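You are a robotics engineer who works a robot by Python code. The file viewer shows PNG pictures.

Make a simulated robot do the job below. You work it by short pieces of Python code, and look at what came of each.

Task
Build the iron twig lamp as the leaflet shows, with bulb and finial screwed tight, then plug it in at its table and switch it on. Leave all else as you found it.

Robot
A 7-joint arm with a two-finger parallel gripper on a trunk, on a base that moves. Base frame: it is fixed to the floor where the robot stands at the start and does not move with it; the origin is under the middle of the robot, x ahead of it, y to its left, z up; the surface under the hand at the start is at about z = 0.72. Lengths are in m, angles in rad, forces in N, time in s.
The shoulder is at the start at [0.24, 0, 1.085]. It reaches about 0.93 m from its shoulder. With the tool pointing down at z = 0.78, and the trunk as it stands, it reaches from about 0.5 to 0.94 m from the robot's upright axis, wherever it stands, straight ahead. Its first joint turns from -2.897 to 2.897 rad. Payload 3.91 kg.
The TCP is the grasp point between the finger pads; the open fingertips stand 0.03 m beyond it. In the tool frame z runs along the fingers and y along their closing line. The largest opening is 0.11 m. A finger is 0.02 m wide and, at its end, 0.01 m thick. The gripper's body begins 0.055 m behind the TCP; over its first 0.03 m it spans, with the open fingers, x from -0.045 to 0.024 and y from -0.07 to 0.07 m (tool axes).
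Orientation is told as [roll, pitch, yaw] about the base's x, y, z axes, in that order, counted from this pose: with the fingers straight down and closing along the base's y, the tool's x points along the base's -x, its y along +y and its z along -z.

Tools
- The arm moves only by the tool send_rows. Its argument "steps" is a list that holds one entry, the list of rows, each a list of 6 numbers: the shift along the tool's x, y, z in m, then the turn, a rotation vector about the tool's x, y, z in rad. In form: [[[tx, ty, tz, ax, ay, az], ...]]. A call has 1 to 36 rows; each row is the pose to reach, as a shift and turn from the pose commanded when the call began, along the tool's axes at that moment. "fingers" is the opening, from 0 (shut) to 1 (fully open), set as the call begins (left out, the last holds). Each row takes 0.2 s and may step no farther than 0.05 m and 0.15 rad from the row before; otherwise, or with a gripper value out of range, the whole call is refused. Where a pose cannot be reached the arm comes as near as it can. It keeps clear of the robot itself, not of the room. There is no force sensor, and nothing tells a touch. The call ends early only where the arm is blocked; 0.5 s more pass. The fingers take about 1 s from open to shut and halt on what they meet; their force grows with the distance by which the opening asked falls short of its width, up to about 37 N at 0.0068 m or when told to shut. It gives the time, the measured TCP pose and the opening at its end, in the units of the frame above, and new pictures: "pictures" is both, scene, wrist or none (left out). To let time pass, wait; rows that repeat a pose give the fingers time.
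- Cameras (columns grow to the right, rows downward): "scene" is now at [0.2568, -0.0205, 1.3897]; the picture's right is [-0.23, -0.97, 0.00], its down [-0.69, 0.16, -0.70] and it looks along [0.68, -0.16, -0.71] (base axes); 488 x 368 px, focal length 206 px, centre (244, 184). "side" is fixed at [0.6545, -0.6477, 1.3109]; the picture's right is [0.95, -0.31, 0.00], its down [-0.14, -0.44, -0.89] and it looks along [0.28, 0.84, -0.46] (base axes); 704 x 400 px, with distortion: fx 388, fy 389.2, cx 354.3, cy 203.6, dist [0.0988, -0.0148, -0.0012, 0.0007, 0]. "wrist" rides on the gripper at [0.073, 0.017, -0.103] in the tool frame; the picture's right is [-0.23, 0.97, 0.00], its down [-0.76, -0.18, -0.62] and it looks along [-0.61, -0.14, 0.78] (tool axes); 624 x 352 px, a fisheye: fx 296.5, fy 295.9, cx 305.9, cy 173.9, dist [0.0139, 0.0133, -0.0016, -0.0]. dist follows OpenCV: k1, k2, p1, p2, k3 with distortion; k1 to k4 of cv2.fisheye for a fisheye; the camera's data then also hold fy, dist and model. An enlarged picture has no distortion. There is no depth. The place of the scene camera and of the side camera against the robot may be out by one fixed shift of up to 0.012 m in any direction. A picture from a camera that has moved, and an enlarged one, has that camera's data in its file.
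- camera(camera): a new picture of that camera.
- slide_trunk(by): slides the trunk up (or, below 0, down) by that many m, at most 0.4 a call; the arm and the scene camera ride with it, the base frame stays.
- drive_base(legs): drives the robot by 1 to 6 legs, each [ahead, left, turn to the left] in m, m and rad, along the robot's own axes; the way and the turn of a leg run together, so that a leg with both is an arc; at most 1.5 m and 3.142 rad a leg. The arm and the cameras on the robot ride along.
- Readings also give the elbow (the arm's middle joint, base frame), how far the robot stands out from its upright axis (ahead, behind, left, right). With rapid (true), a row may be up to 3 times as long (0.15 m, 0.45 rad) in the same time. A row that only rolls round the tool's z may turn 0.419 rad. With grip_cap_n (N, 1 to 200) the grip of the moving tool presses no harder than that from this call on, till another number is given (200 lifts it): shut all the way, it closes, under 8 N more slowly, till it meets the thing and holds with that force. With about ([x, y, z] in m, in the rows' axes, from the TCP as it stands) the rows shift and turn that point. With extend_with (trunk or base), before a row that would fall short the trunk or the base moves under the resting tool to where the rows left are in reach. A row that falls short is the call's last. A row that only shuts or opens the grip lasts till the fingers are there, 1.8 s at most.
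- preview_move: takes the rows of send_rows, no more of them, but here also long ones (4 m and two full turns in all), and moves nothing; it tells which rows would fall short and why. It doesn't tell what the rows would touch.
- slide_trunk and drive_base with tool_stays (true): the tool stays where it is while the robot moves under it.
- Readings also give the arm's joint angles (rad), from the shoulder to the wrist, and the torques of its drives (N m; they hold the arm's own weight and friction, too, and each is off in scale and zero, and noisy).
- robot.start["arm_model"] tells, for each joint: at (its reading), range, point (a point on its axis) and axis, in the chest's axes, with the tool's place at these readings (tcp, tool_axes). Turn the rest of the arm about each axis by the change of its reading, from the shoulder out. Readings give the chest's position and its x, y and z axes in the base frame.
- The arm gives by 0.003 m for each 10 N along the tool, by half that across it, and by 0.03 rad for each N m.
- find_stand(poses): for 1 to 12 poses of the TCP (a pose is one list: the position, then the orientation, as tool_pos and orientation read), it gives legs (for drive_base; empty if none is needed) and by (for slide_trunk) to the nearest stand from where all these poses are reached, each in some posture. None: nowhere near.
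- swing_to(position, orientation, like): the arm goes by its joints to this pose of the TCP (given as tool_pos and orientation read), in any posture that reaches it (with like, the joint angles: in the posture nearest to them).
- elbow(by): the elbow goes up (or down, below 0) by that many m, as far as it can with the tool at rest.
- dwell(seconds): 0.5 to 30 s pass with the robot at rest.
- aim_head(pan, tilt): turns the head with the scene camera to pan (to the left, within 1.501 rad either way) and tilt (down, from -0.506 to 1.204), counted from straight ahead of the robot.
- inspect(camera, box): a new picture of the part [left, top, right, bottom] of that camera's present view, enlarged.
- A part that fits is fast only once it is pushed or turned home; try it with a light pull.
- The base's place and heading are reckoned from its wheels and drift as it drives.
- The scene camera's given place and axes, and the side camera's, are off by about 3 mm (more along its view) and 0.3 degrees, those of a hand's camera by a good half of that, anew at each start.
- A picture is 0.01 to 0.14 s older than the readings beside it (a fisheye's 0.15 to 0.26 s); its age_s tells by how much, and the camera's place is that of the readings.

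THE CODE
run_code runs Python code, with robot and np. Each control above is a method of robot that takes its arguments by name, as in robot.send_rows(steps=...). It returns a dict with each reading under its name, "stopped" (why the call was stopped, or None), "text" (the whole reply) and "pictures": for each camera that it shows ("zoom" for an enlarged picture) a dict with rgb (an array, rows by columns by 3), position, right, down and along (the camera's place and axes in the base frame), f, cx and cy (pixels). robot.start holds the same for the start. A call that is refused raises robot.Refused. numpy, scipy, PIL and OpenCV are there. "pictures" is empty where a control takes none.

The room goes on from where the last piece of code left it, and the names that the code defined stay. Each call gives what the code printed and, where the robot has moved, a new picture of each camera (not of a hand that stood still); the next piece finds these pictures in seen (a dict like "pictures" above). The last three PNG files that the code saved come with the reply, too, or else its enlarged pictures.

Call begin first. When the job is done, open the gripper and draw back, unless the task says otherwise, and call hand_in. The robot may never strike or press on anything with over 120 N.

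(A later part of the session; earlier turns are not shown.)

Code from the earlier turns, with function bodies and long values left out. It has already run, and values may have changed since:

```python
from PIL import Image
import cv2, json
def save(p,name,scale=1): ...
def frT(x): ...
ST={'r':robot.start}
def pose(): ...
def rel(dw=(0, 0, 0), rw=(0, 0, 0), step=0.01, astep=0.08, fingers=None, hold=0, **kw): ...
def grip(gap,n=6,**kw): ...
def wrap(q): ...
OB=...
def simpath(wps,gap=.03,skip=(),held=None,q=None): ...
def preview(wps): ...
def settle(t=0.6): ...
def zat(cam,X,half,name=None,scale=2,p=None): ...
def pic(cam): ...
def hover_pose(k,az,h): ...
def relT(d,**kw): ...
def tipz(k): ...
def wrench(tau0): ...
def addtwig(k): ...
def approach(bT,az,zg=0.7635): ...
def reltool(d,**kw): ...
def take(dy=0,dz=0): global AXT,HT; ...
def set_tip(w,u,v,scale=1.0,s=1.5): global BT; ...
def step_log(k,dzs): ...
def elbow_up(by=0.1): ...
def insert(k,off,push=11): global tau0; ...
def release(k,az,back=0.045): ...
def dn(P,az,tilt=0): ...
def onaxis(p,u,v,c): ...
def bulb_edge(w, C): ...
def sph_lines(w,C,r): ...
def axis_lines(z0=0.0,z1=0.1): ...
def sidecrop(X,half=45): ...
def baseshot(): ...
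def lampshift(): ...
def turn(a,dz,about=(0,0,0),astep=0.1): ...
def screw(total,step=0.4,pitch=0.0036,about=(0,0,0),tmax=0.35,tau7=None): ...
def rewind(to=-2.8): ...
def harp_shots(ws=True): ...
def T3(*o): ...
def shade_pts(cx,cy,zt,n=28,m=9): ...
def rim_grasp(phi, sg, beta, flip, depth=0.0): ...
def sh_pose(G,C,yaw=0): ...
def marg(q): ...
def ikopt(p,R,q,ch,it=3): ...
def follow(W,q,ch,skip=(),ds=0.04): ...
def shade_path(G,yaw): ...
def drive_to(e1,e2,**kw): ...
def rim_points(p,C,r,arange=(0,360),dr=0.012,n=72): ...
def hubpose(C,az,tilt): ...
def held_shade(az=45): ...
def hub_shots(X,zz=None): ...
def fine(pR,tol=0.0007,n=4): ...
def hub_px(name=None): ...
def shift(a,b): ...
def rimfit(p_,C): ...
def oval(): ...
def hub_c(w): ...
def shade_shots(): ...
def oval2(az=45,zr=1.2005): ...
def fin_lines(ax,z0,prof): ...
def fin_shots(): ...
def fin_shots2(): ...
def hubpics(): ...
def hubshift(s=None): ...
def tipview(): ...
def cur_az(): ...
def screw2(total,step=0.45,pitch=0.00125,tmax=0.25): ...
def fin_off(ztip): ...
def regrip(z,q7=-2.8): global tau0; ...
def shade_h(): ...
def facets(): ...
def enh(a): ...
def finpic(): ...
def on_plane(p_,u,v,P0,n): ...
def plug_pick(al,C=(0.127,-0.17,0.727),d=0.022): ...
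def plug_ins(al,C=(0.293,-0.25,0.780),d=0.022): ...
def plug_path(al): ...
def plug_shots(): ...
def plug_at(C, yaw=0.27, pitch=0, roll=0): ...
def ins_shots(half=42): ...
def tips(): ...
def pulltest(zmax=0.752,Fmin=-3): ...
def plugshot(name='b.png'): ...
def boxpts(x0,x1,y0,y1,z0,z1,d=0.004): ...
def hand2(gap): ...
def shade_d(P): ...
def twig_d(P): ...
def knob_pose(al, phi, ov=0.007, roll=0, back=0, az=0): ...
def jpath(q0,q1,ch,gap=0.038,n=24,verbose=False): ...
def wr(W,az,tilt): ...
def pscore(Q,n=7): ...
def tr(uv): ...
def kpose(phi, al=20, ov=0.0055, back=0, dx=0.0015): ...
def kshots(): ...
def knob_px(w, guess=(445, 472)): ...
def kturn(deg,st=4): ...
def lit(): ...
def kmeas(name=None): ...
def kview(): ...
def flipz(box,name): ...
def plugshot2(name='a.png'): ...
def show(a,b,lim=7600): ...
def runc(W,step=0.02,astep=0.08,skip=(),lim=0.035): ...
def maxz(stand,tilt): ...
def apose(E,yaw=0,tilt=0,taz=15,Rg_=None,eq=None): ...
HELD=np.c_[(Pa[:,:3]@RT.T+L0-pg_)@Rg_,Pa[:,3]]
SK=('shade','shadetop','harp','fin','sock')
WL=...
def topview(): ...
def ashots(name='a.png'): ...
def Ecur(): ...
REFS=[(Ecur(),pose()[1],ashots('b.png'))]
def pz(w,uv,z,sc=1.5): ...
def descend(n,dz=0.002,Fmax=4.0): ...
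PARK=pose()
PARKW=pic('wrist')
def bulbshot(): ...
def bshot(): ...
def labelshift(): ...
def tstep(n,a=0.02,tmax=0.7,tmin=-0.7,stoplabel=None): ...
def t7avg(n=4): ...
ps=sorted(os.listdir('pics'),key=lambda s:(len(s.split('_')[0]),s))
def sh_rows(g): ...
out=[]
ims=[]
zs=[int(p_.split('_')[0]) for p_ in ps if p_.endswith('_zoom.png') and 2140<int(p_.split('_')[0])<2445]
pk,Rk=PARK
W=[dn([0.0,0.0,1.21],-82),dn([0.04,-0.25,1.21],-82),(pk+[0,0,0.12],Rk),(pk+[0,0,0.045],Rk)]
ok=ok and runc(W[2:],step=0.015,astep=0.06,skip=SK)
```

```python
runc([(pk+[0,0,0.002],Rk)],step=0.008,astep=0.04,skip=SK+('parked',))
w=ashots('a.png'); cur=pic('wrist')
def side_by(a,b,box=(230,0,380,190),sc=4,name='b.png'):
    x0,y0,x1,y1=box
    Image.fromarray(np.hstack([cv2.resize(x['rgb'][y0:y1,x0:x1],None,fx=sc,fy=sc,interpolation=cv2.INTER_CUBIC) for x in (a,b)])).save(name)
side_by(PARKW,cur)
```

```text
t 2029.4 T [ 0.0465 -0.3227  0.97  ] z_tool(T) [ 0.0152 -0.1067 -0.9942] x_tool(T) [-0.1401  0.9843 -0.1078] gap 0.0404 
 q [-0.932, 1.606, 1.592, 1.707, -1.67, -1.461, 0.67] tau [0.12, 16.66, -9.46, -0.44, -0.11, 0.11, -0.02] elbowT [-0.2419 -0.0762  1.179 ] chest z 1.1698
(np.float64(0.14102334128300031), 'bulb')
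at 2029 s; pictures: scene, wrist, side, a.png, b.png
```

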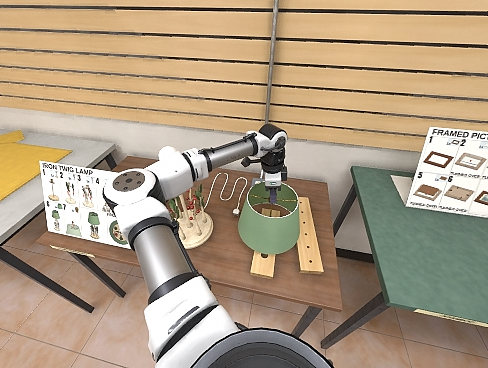

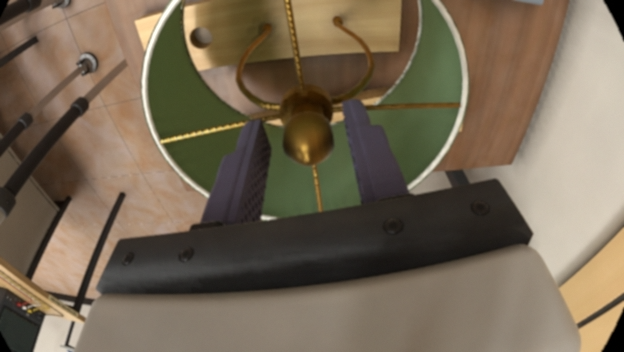

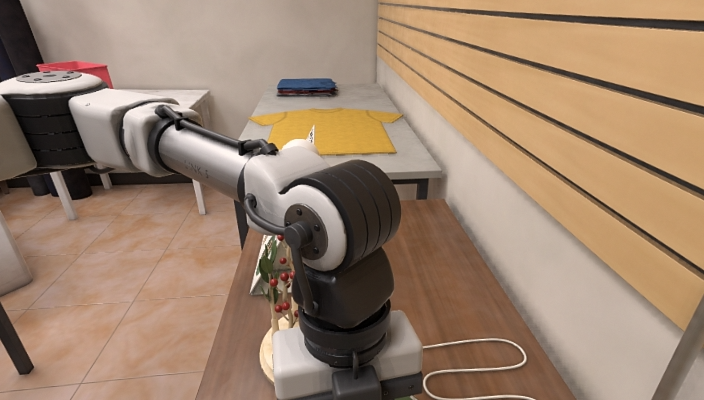

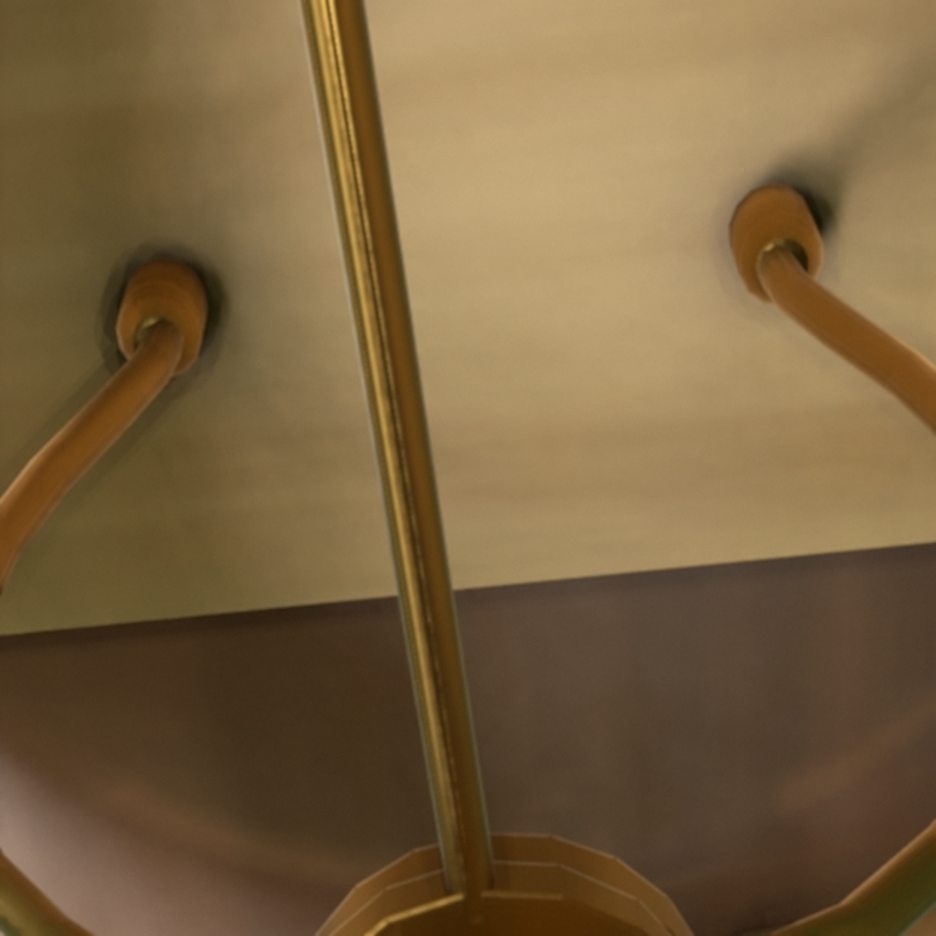

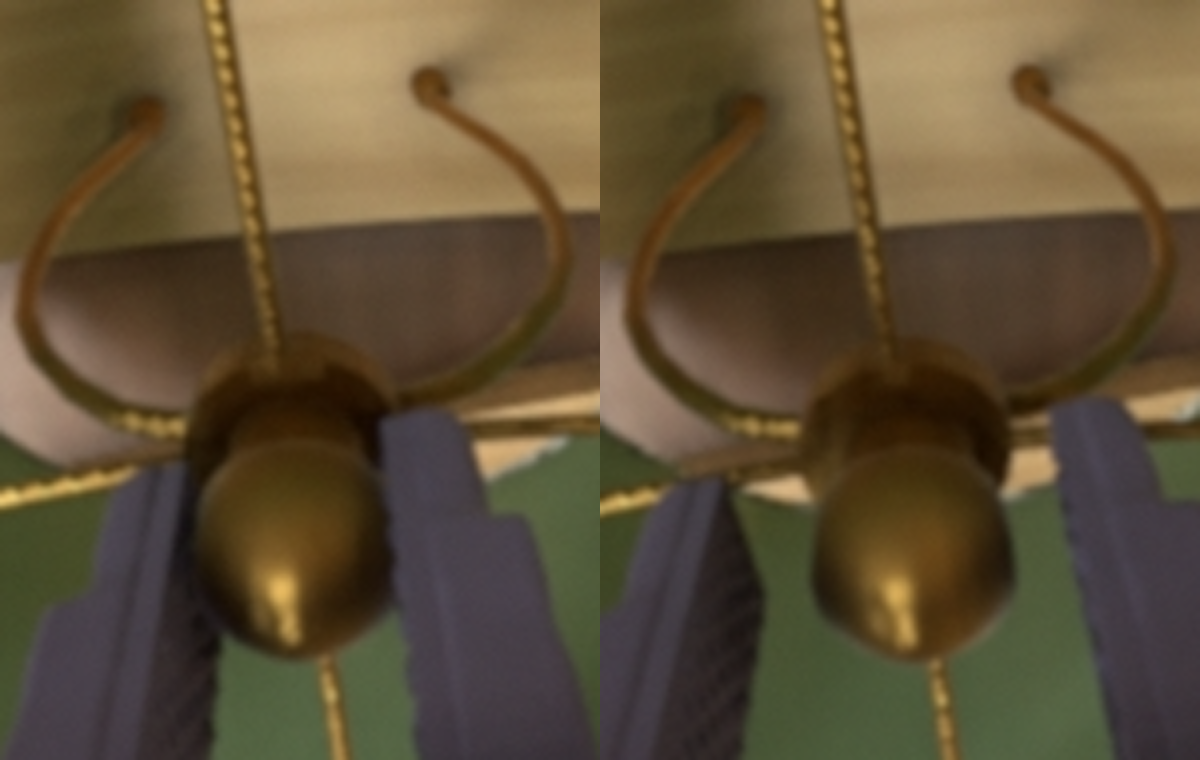

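```python
p,R=pose()
rel(R@np.array([-0.0008,0.0016,0])+np.array([0,0,-0.0015])); settle()
cur=pic('wrist'); tau0=np.array(ST['r']['joint torques'])
grip(0.030,4); grip(0,7); settle(); print(ST['r']['finger_gap'],wrench(tau0),Ecur())
cur2=pic('wrist'); side_by(PARKW,cur2); w=ashots('a.png')
```

```text
0.0233 [0.9115 0.2732 0.0568] [ 0.048  -0.3266  0.9538]
at 2035 s; pictures: scene, wrist, side, b.png, a.png
```

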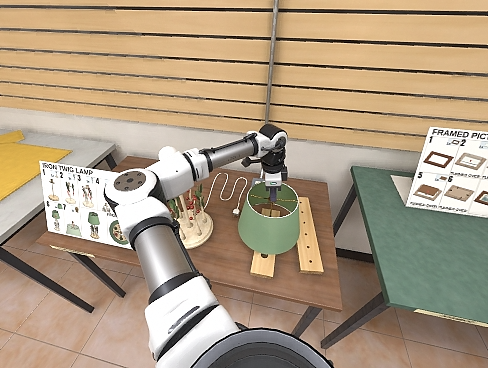

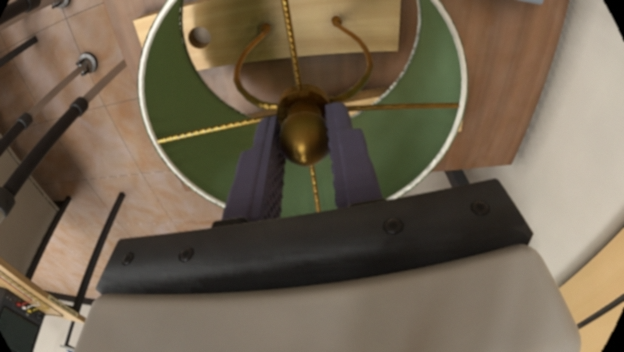

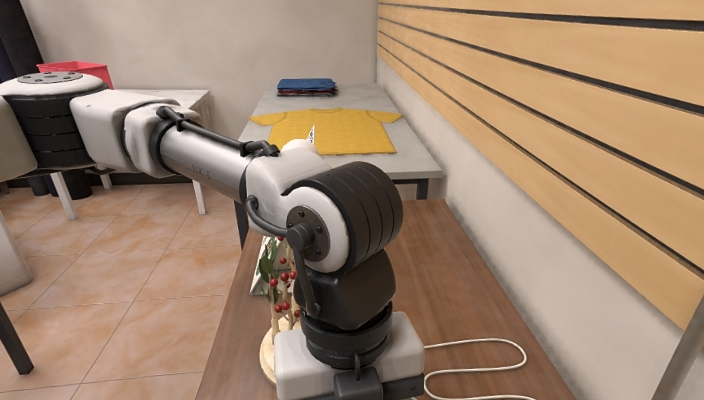

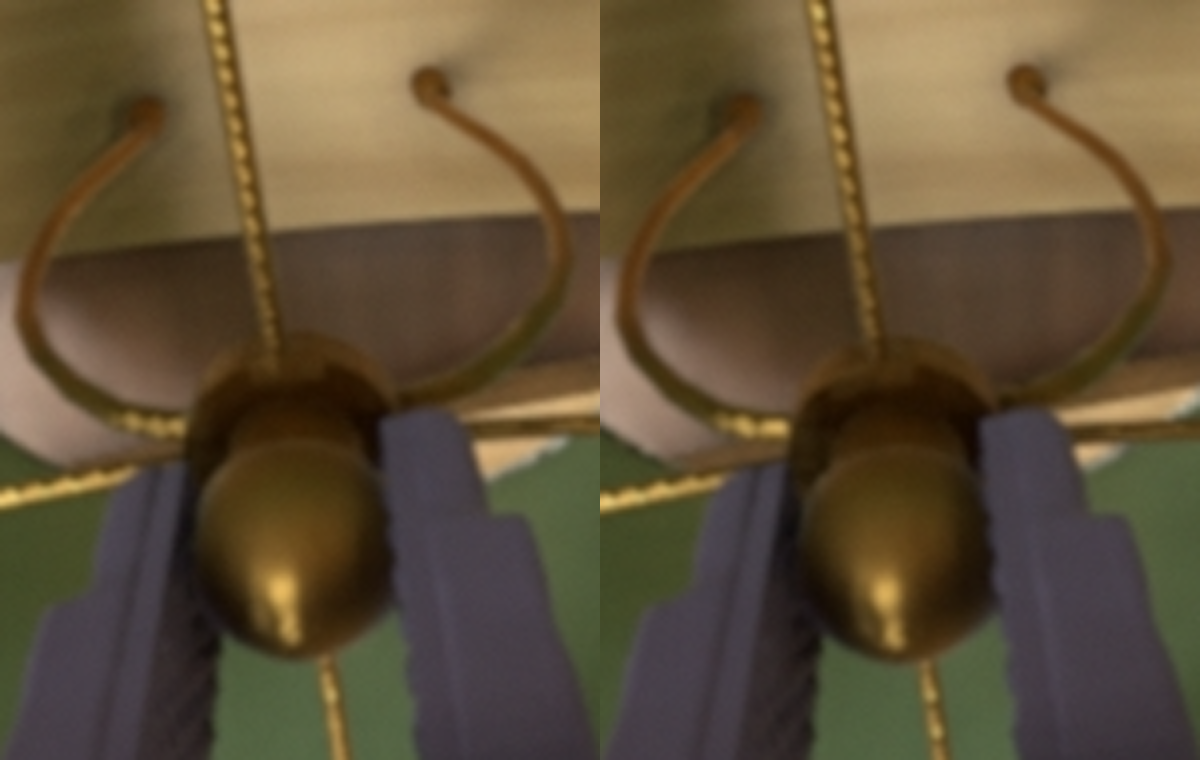

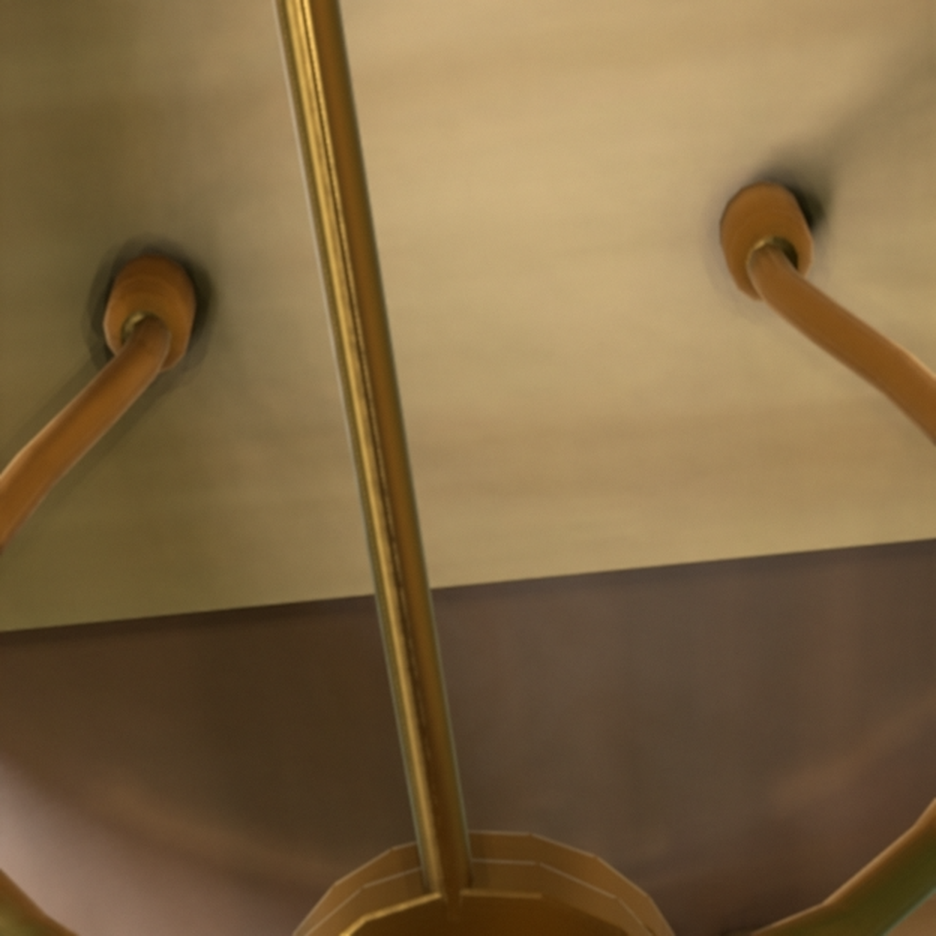

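```python
for i in range(9):
    relT([0,0,0.003]); F=wrench(tau0); print(Ecur(),np.round(F,1))
    if F[2]<-6: break
w=ashots('a.png')
```

```text
[ 0.0489 -0.3256  0.955 ] [-0.1 -0.1 -3. ]
[ 0.0467 -0.3266  0.958 ] [-1.5 -0.3 -2.3]
[ 0.0478 -0.3259  0.9607] [ 0.1  0.1 -3.1]
[ 0.0482 -0.3246  0.9638] [-1.5  0.4 -2.4]
[ 0.0467 -0.3267  0.967 ] [-2.2  0.1 -1.4]
[ 0.0471 -0.3266  0.971 ] [-1.7 -0.3 -2.2]
[ 0.0473 -0.3267  0.9734] [-1.1 -0.1 -2.1]
[ 0.0469 -0.3255  0.9776] [-0.6 -0.4 -2.7]
[ 0.0475 -0.3263  0.9786] [-0.4 -0.  -2.5]
at 2045 s; pictures: scene, wrist, side, a.png
```

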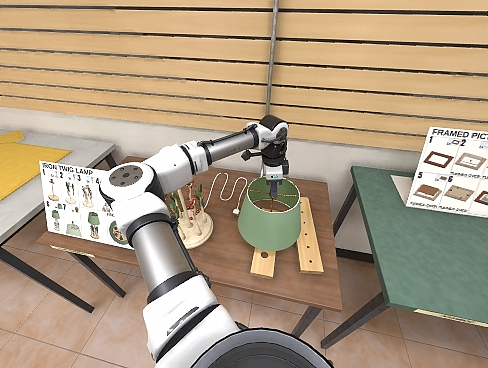

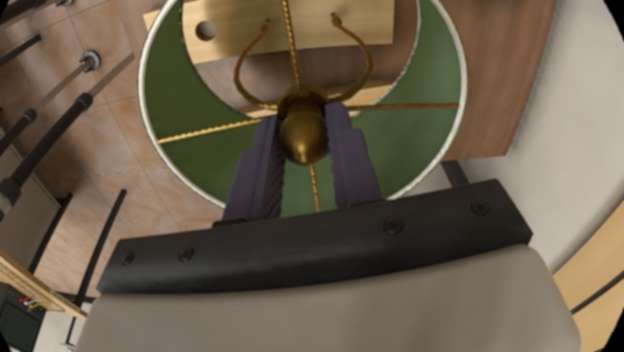

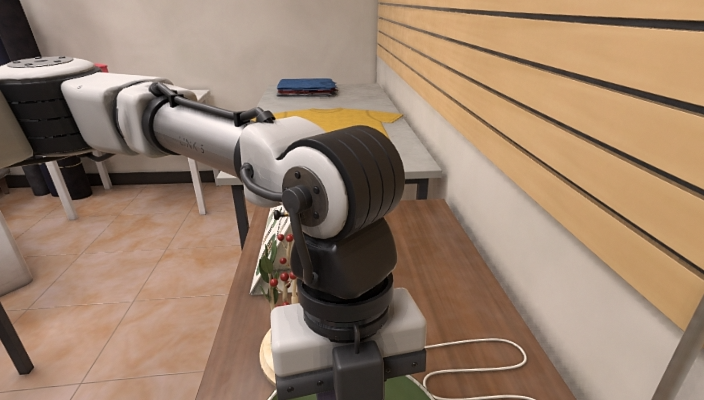

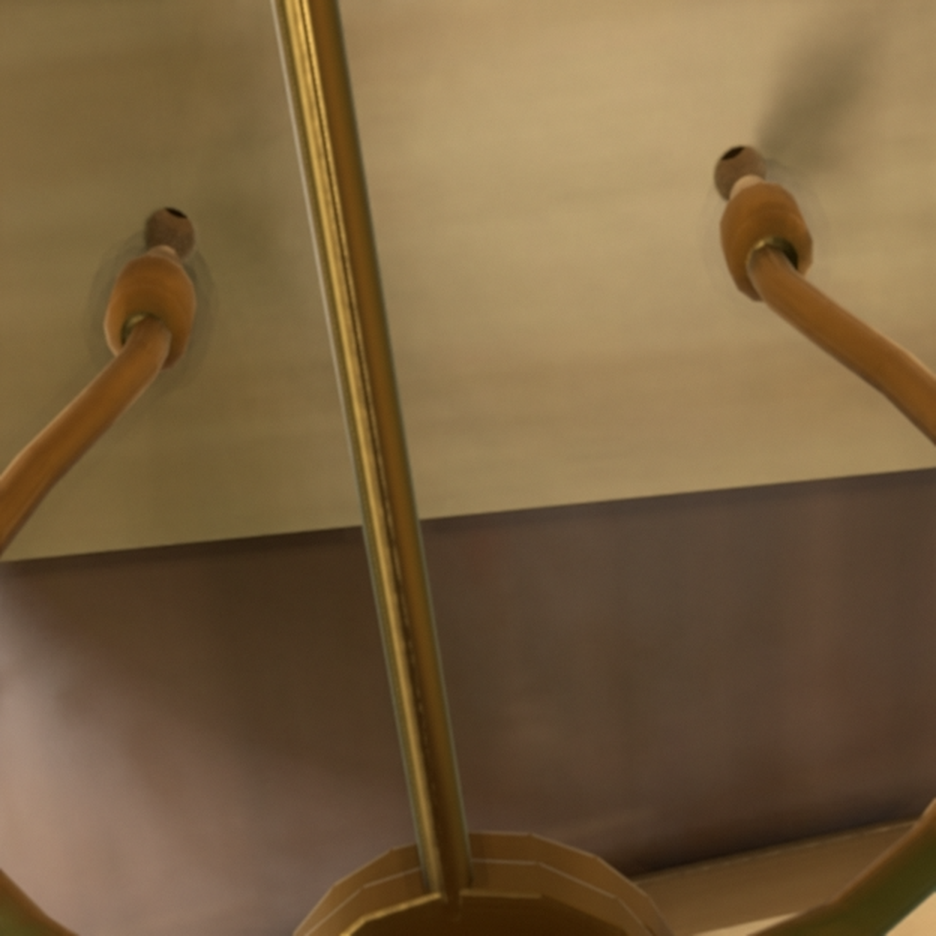

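```python
del OB['parked']
W=[apose([.048,-.326,1.03],-90,0),apose([.03,-.28,1.20],-75,0),apose([.03,-.275,1.262],-75,0)]
simpath(W,0.024,skip=SK,held=HELD); r=preview(W)
if 'every row is in reach' in r['text']:
    ok=runc(W,step=0.012,astep=0.04,skip=SK)
    E=Ecur(); print(E)
    z=zat('side',frT(E-[0,0,0.019]),45,'z.png',1.8)
```

```text
wp [ 0.048 -0.324  1.045] True arm 0.138 sidecam hand 0.046 table lim 0.45 j6 [-0.93  1.71  1.49  1.68 -1.78 -1.55  0.68] elb [-0.24 -0.08  1.22]
wp [ 0.029 -0.279  1.215] True arm 0.139 sidecam hand 0.090 LBR lim 0.23 j2 [-1.    1.93  1.28  1.53 -1.99 -1.76  0.53] elb [-0.28 -0.08  1.31]
wp [ 0.029 -0.274  1.277] True arm 0.188 sidecam hand 0.107 LBR lim 0.14 j6 [-0.96  2.01  1.24  1.39 -2.04 -1.86  0.58] elb [-0.27 -0.1   1.33]
every row is in reach
t 2051.8 T [ 0.0297 -0.2721  1.2779] z_tool(T) [ 0.039  -0.0952 -0.9947] x_tool(T) [-0.3859  0.9168 -0.1028] gap 0.0233 
 q [-0.96, 2.012, 1.23, 1.386, -2.037, -1.869, 0.578] tau [0.04, 16.64, -8.92, -2.99, -0.06, 0.15, -0.03] elbowT [-0.2732 -0.1004  1.3351] chest z 1.1695
(np.float64(0.1999110520127465), 'sidecam')
[ 0.0303 -0.2736  1.2625]
at 2052 s; pictures: scene, wrist, side, z.png
```

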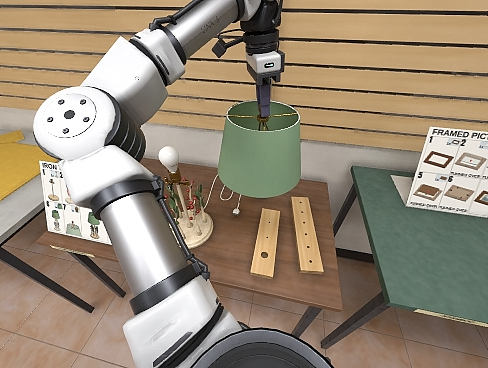

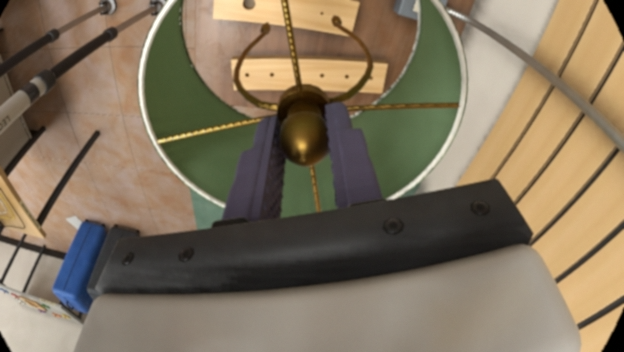

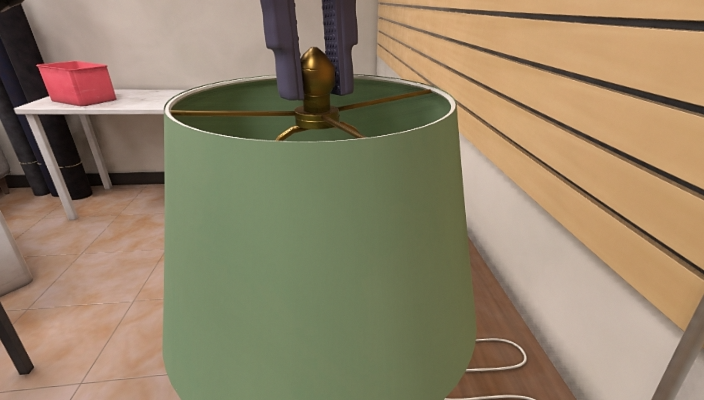

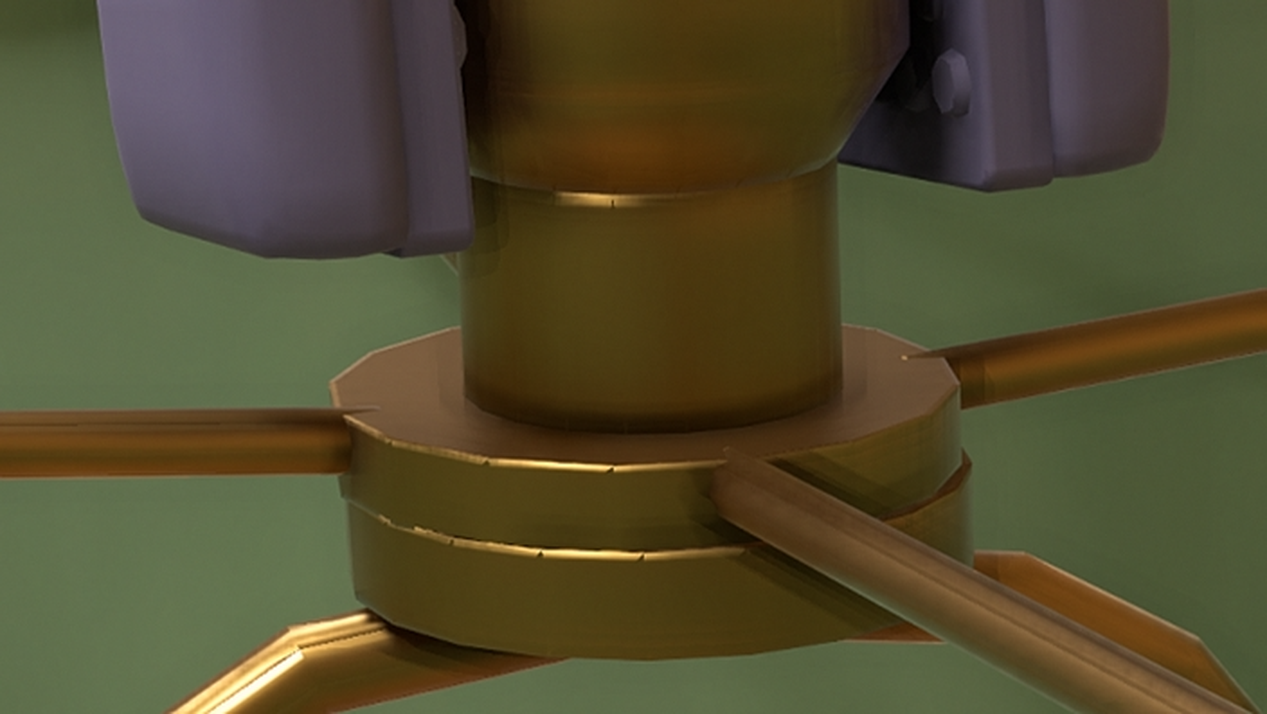

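```python
W=[apose([.03,-.26,1.28],-45,0),WL[3],WL[2]]
simpath(W+[WL[1],WL[0]],0.024,skip=SK,held=HELD); r=preview(W+[WL[1],WL[0]])
if 'every row is in reach' in r['text']:
    ok=runc(W[:2],step=0.012,astep=0.04,skip=SK)
    print(Ecur()); w=ashots()
```

```text
wp [ 0.029 -0.259  1.295] True arm 0.202 sidecam hand 0.105 bulb lim 0.07 j2 [-1.01  2.1   1.27  1.37 -2.07 -1.82  0.12] elb [-0.29 -0.11  1.36]
wp [ 0.016 -0.201  1.375] True arm 0.223 sidecam hand 0.068 bulb lim -0.13 j2 [-1.16  2.29  1.27  1.31 -2.07 -1.75 -0.48] elb [-0.35 -0.12  1.41]
wp [ 0.026 -0.001  1.383] True arm 0.303 sidecam hand 0.041 bulb lim -0.11 j2 [-1.09  2.2   1.41  0.75 -1.9  -1.84  0.07] elb [-0.32 -0.11  1.38]
wp [ 0.028 -0.     1.287] True arm 0.215 bulb hand 0.021 bulb lim -0.01 j2 [-1.17  2.07  1.44  0.97 -1.92 -1.79 -0.03] elb [-0.33 -0.07  1.35]
wp [-0.002 -0.     1.271] True arm 0.200 bulb hand 0.012 bulb lim 0.10 j2 [-1.26  2.06  1.42  1.1  -1.95 -1.8  -0.07] elb [-0.36 -0.06  1.34]
every row is in reach
t 2060.1 T [ 0.0144 -0.2008  1.3742] z_tool(T) [ 0.259   0.0814 -0.9624] x_tool(T) [-0.9553 -0.1254 -0.2677] gap 0.0233 
 q [-1.094, 2.149, 1.115, 1.318, -1.89, -1.887, -0.548] tau [-0.33, 15.14, -7.96, -3.6, 0.29, 0.44, -0.04] elbowT [-0.3189 -0.1006  1.3793] chest z 1.1698
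(np.float64(0.2864619466563987), 'sidecam')
[ 0.0184 -0.1995  1.3593]
at 2060 s; pictures: scene, wrist, side, a.png
```

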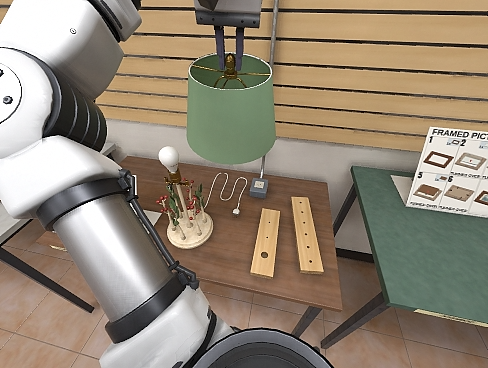

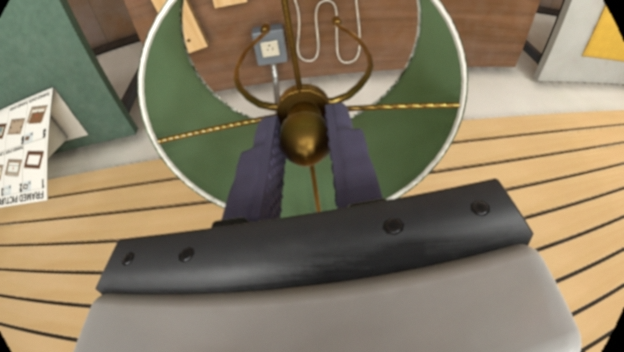

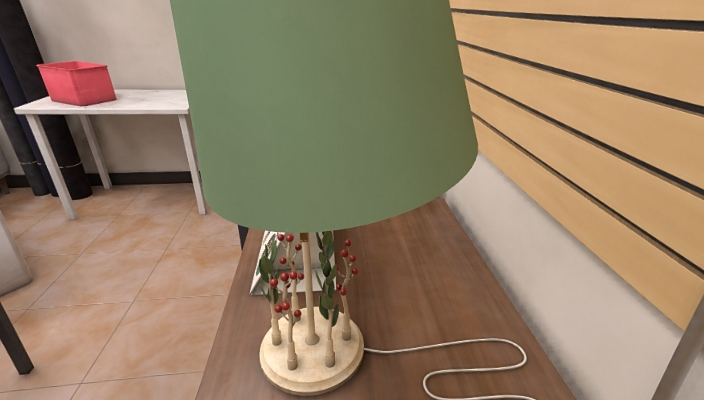

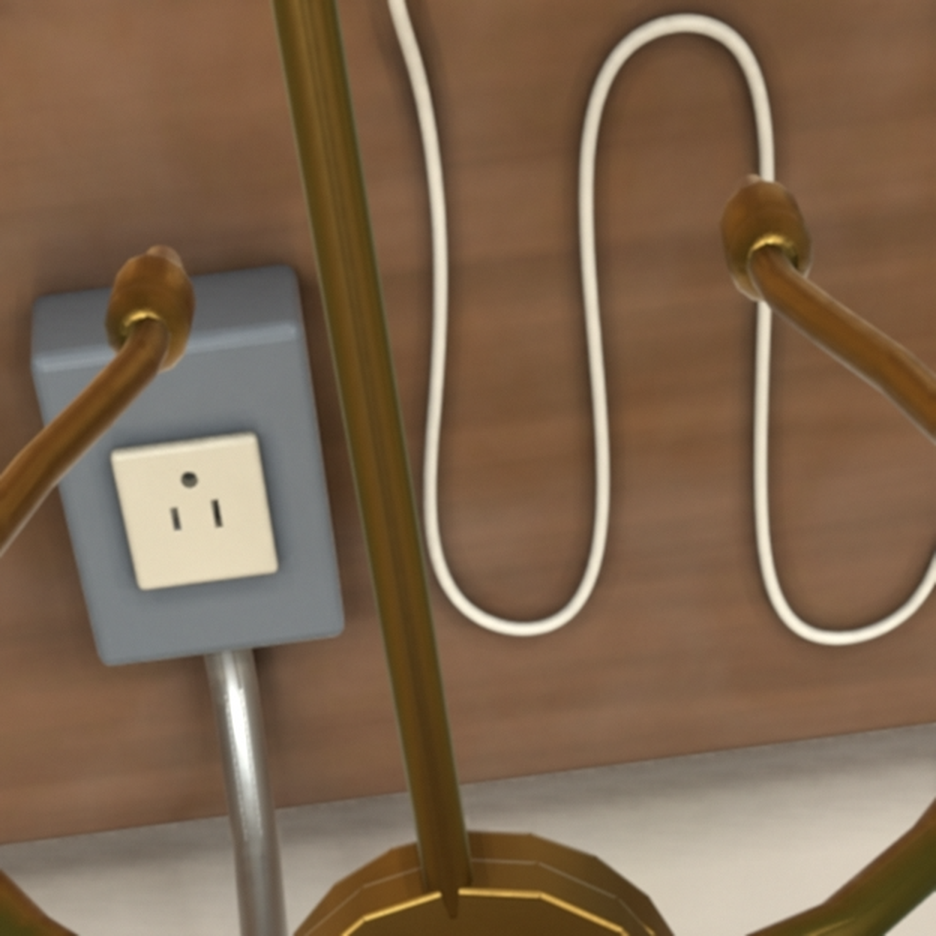

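```python
ok=runc([WL[2]],step=0.012,astep=0.04,skip=SK); print(Ecur())
if ok:
    ok=runc([WL[1]],step=0.008,astep=0.03,skip=SK); print(Ecur())
w=ashots(); print(lampshift())
```

```text
t 2064.5 T [ 0.0258 -0.0003  1.3849] z_tool(T) [ 0.2635  0.0908 -0.9604] x_tool(T) [-0.9538 -0.1243 -0.2735] gap 0.0233 
 q [-1.068, 2.124, 1.229, 0.759, -1.71, -1.908, 0.045] tau [-0.16, 19.99, -5.94, -1.02, 0.03, 0.57, -0.02] elbowT [-0.3092 -0.1     1.3663] chest z 1.1683
(np.float64(0.3087263727085726), 'bulb')
[0.0299 0.0011 1.37  ]
t 2068.2 T [0.0266 0.0003 1.286 ] z_tool(T) [ 0.1515  0.0312 -0.988 ] x_tool(T) [-0.9785 -0.1365 -0.1544] gap 0.0233 
 q [-1.147, 1.967, 1.244, 0.983, -1.726, -1.894, -0.068] tau [0.11, 20.79, -7.83, -0.69, -0.04, 0.35, -0.02] elbowT [-0.3189 -0.0615  1.3202] chest z 1.1692
(np.float64(0.21507319744848377), 'bulb')
[0.029  0.0008 1.2707]
[(0, 0), (0, 0), (0, 0)]
at 2068 s; pictures: scene, wrist, side, a.png
```

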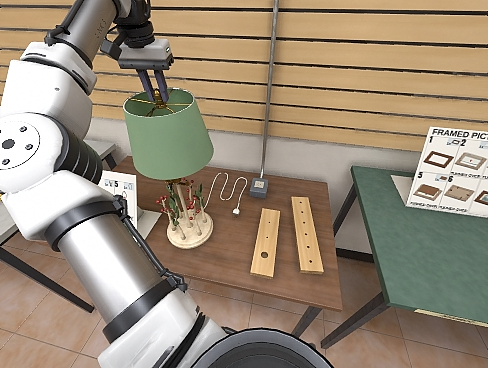

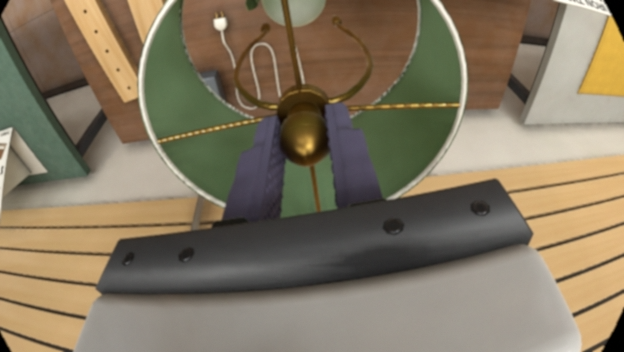

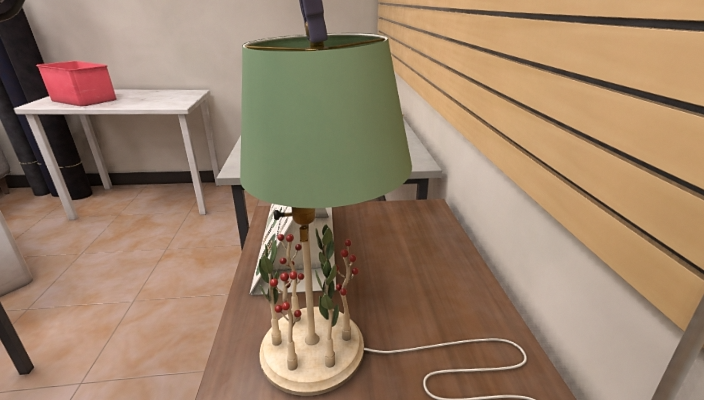

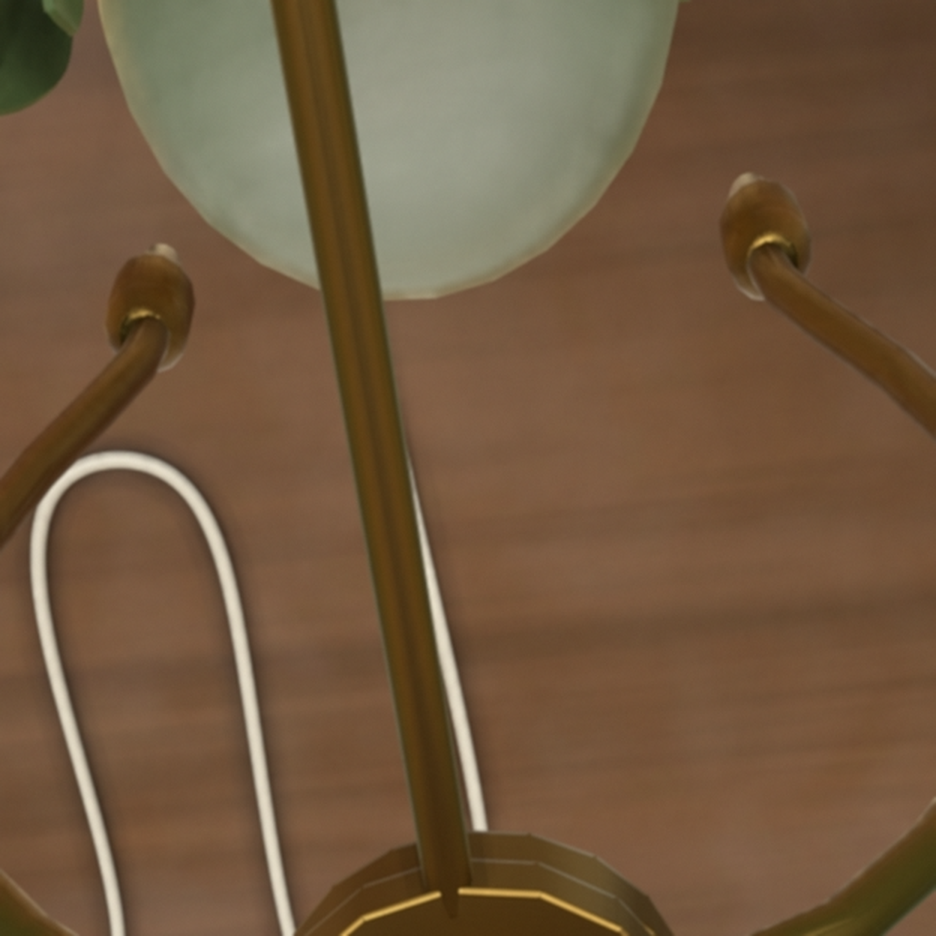

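```python
ok=runc([WL[0],apose([0,0,1.246])],step=0.006,astep=0.02,skip=SK); print(Ecur())
w=ashots(); save(REFS[-1][2],'b.png',1.5) if isinstance(REFS[-1][2],dict) else print(type(REFS[-1][2]))
print([np.round(r_[0],4) for r_ in REFS])
```

```text
t 2071.2 T [ 0.0001 -0.0002  1.2612] z_tool(T) [ 0.1029  0.0136 -0.9946] x_tool(T) [-0.9848 -0.1393 -0.1038] gap 0.0233 
 q [-1.243, 1.93, 1.241, 1.131, -1.766, -1.904, -0.122] tau [-0.21, 20.4, -8.56, -1.0, 0.04, 0.2, -0.04] elbowT [-0.3435 -0.0419  1.3068] chest z 1.1681
(np.float64(0.18925578505322174), 'bulb')
[0.0017 0.     1.2458]
[array([0.0003, 0.0002, 1.2182]), array([0.0008, 0.0002, 1.2196]), array([ 0.0004, -0.0004,  1.2253]), array([ 0.0007, -0.0002,  1.2294]), array([ 0.0005, -0.0004,  1.2344]), array([ 0.0004, -0.0005,  1.2374]), array([-0.0008, -0.0003,  1.2409]), array([ 0.0012, -0.0001,  1.2447])]
at 2071 s; pictures: scene, wrist, side, a.png, b.png
```

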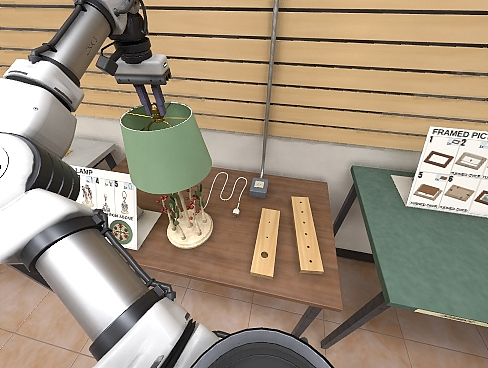

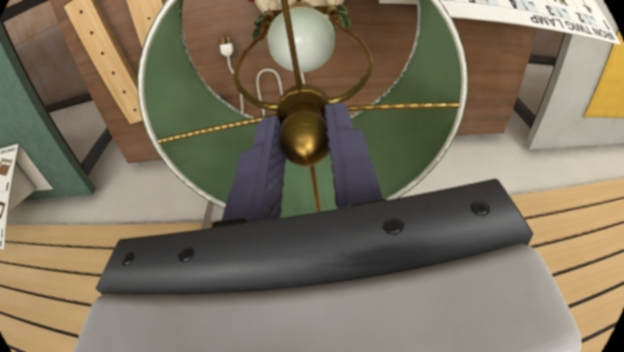

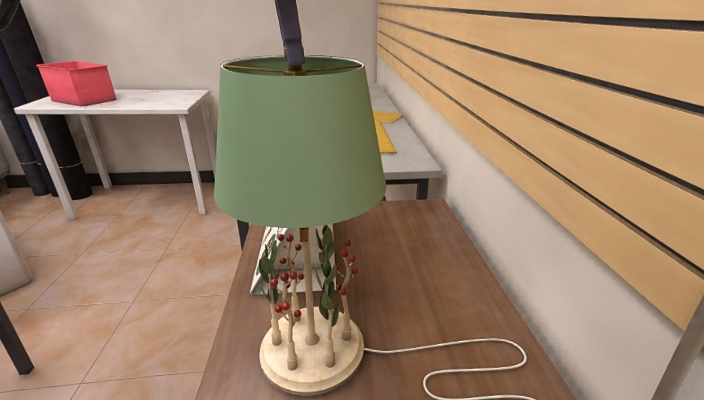

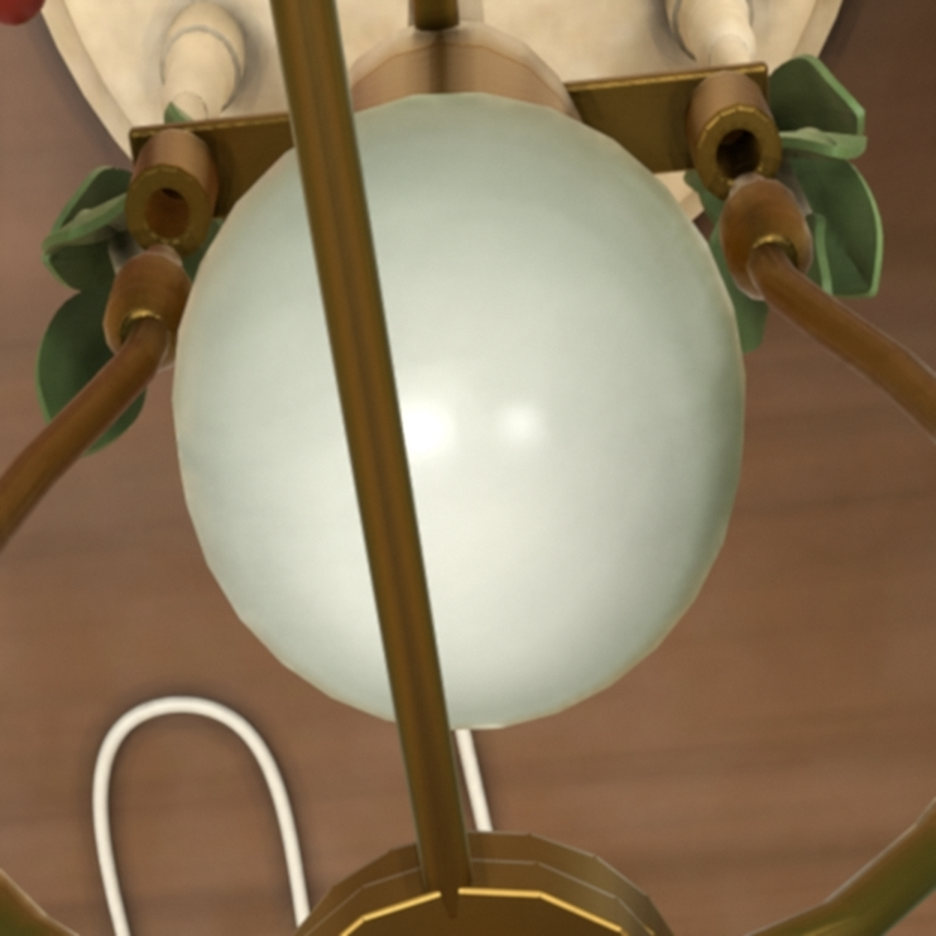

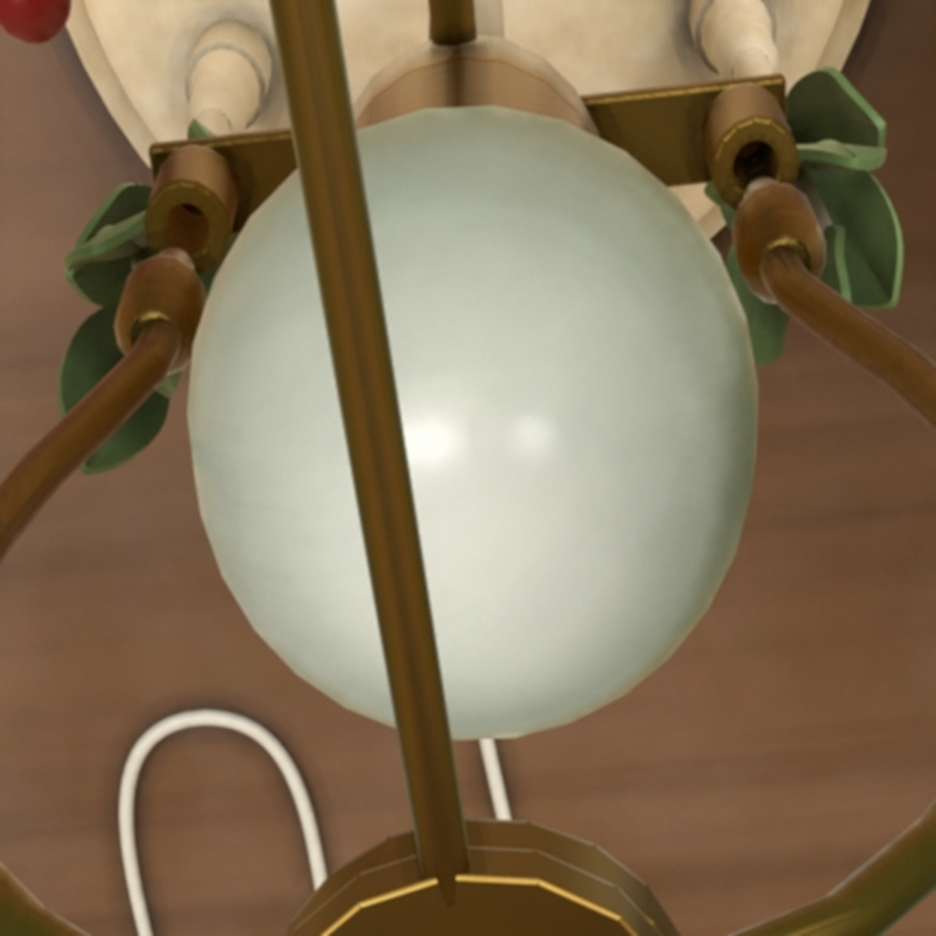

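```python
E=Ecur(); zt=E[2]-0.2291
h=[pz(w,(168,211),1.008),pz(w,(736,151),1.008)]
t=[pz(w,(165,258),zt),pz(w,(748,188),zt)]
print('holes',h,'tips',t)
d=(h[0]+h[1]-t[0]-t[1])/2; print(d)
relT([d[0],d[1],-0.005]); print(Ecur()); w=ashots(); save(REFS[-2][2],'b.png',1.5)
tau0=np.array(ST['r']['joint torques'])
```

```text
holes [array([-0.0015, -0.038 ,  1.008 ]), array([-0.0014,  0.0373,  1.008 ])] tips [array([ 0.0018, -0.0383,  1.0167]), array([0.0009, 0.038 , 1.0167])]
[-0.0028 -0.0002 -0.0087]
[-0.0029 -0.0011  1.2408]
at 2072 s; pictures: scene, wrist, side, a.png, b.png
```

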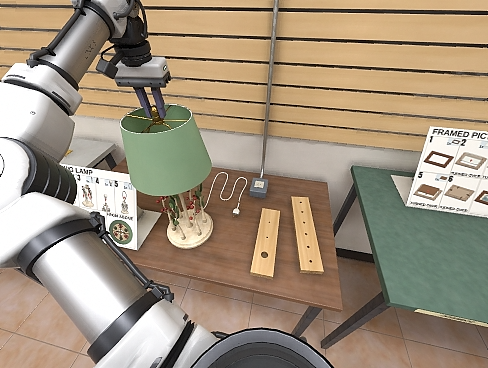

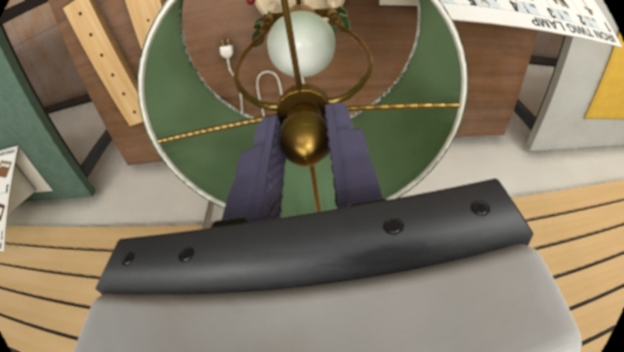

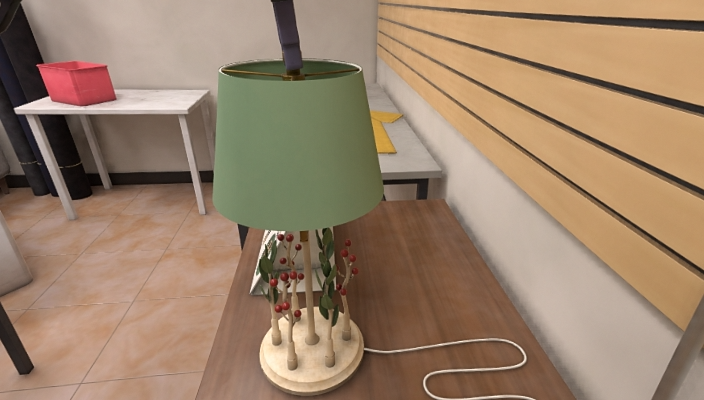

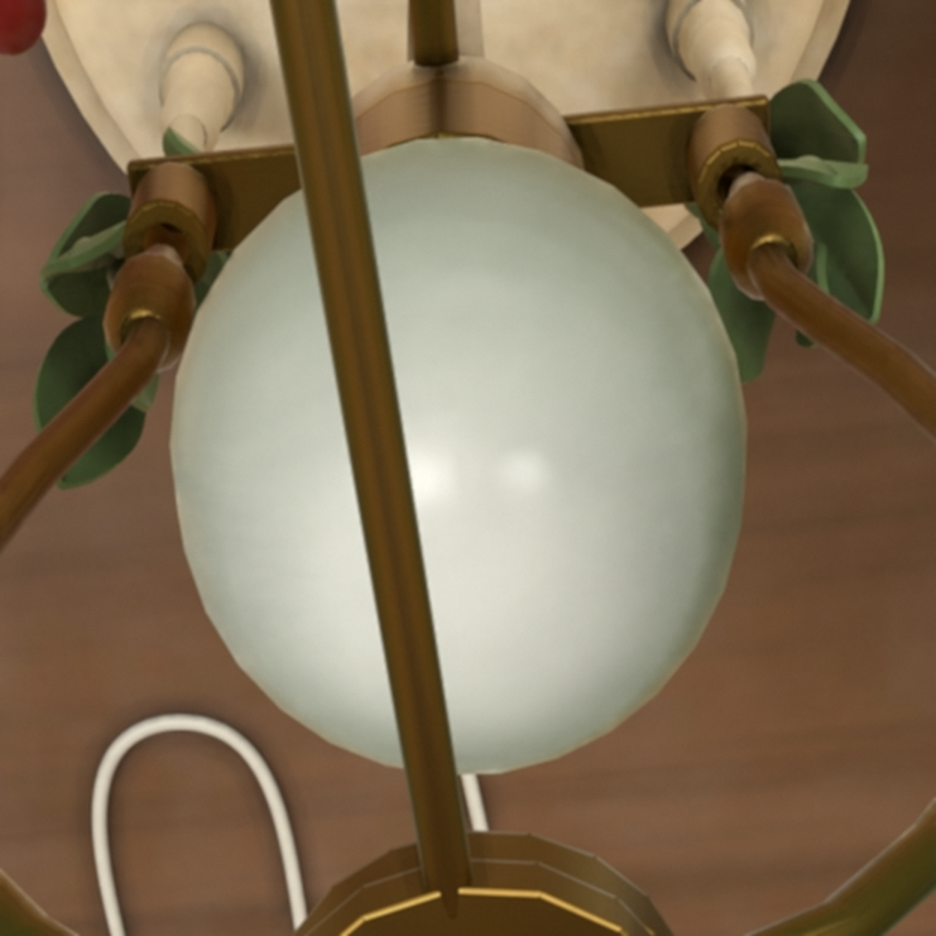

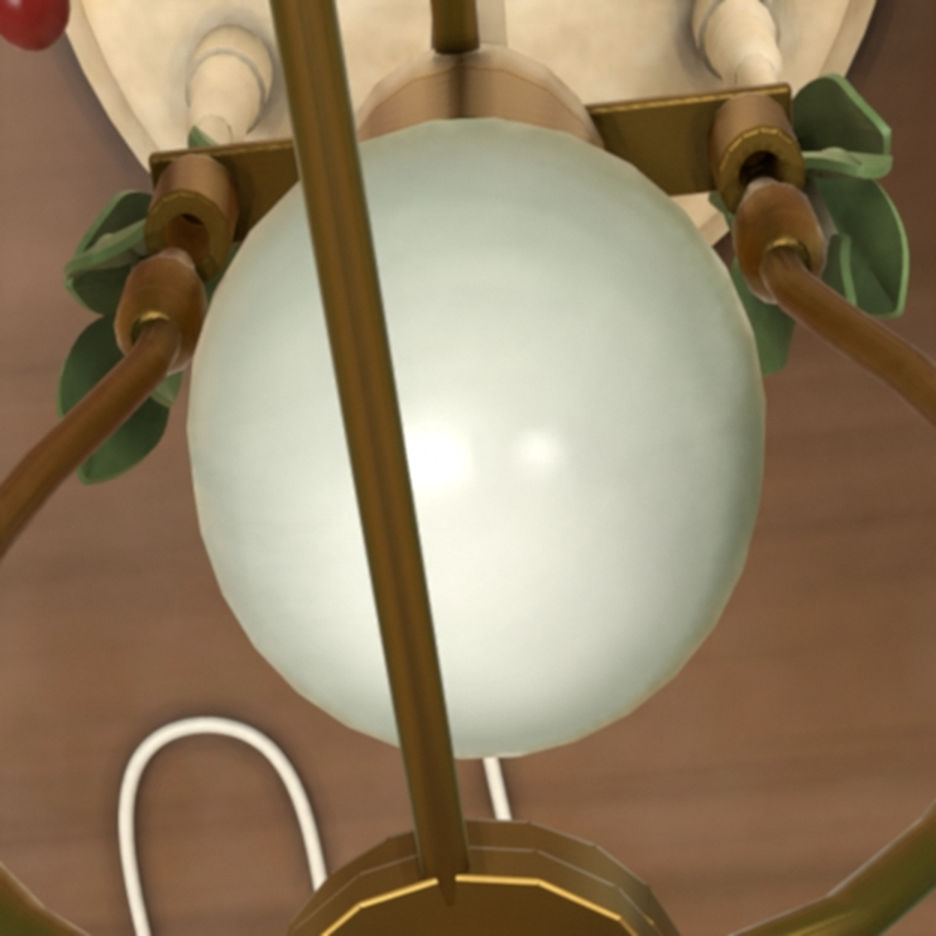

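```python
relT([0.0003,-0.0003,0]); tau0=np.array(ST['r']['joint torques'])
descend(6,Fmax=2.5); w=ashots(); print(shade_h(),lampshift())
```

```text
[-0.0011 -0.0004  1.2383] [-0.6  0.  -0.6]
[-0.0008 -0.0014  1.2371] [-0.7 -0.1 -0.6]
[-0.0007 -0.0009  1.2354] [-0.4  0.6  0.1]
[-0.0012 -0.0006  1.2326] [-2.6 -1.  -0.2]
[-0.0021  0.0006  1.2312] [-2.5 -0.8  0.2]
[-0.0002 -0.0014  1.2281] [-1.6 -0.2 -0.2]
231 [(0, 0), (0, 0), (0, 0)]
at 2080 s; pictures: scene, wrist, side, a.png
```

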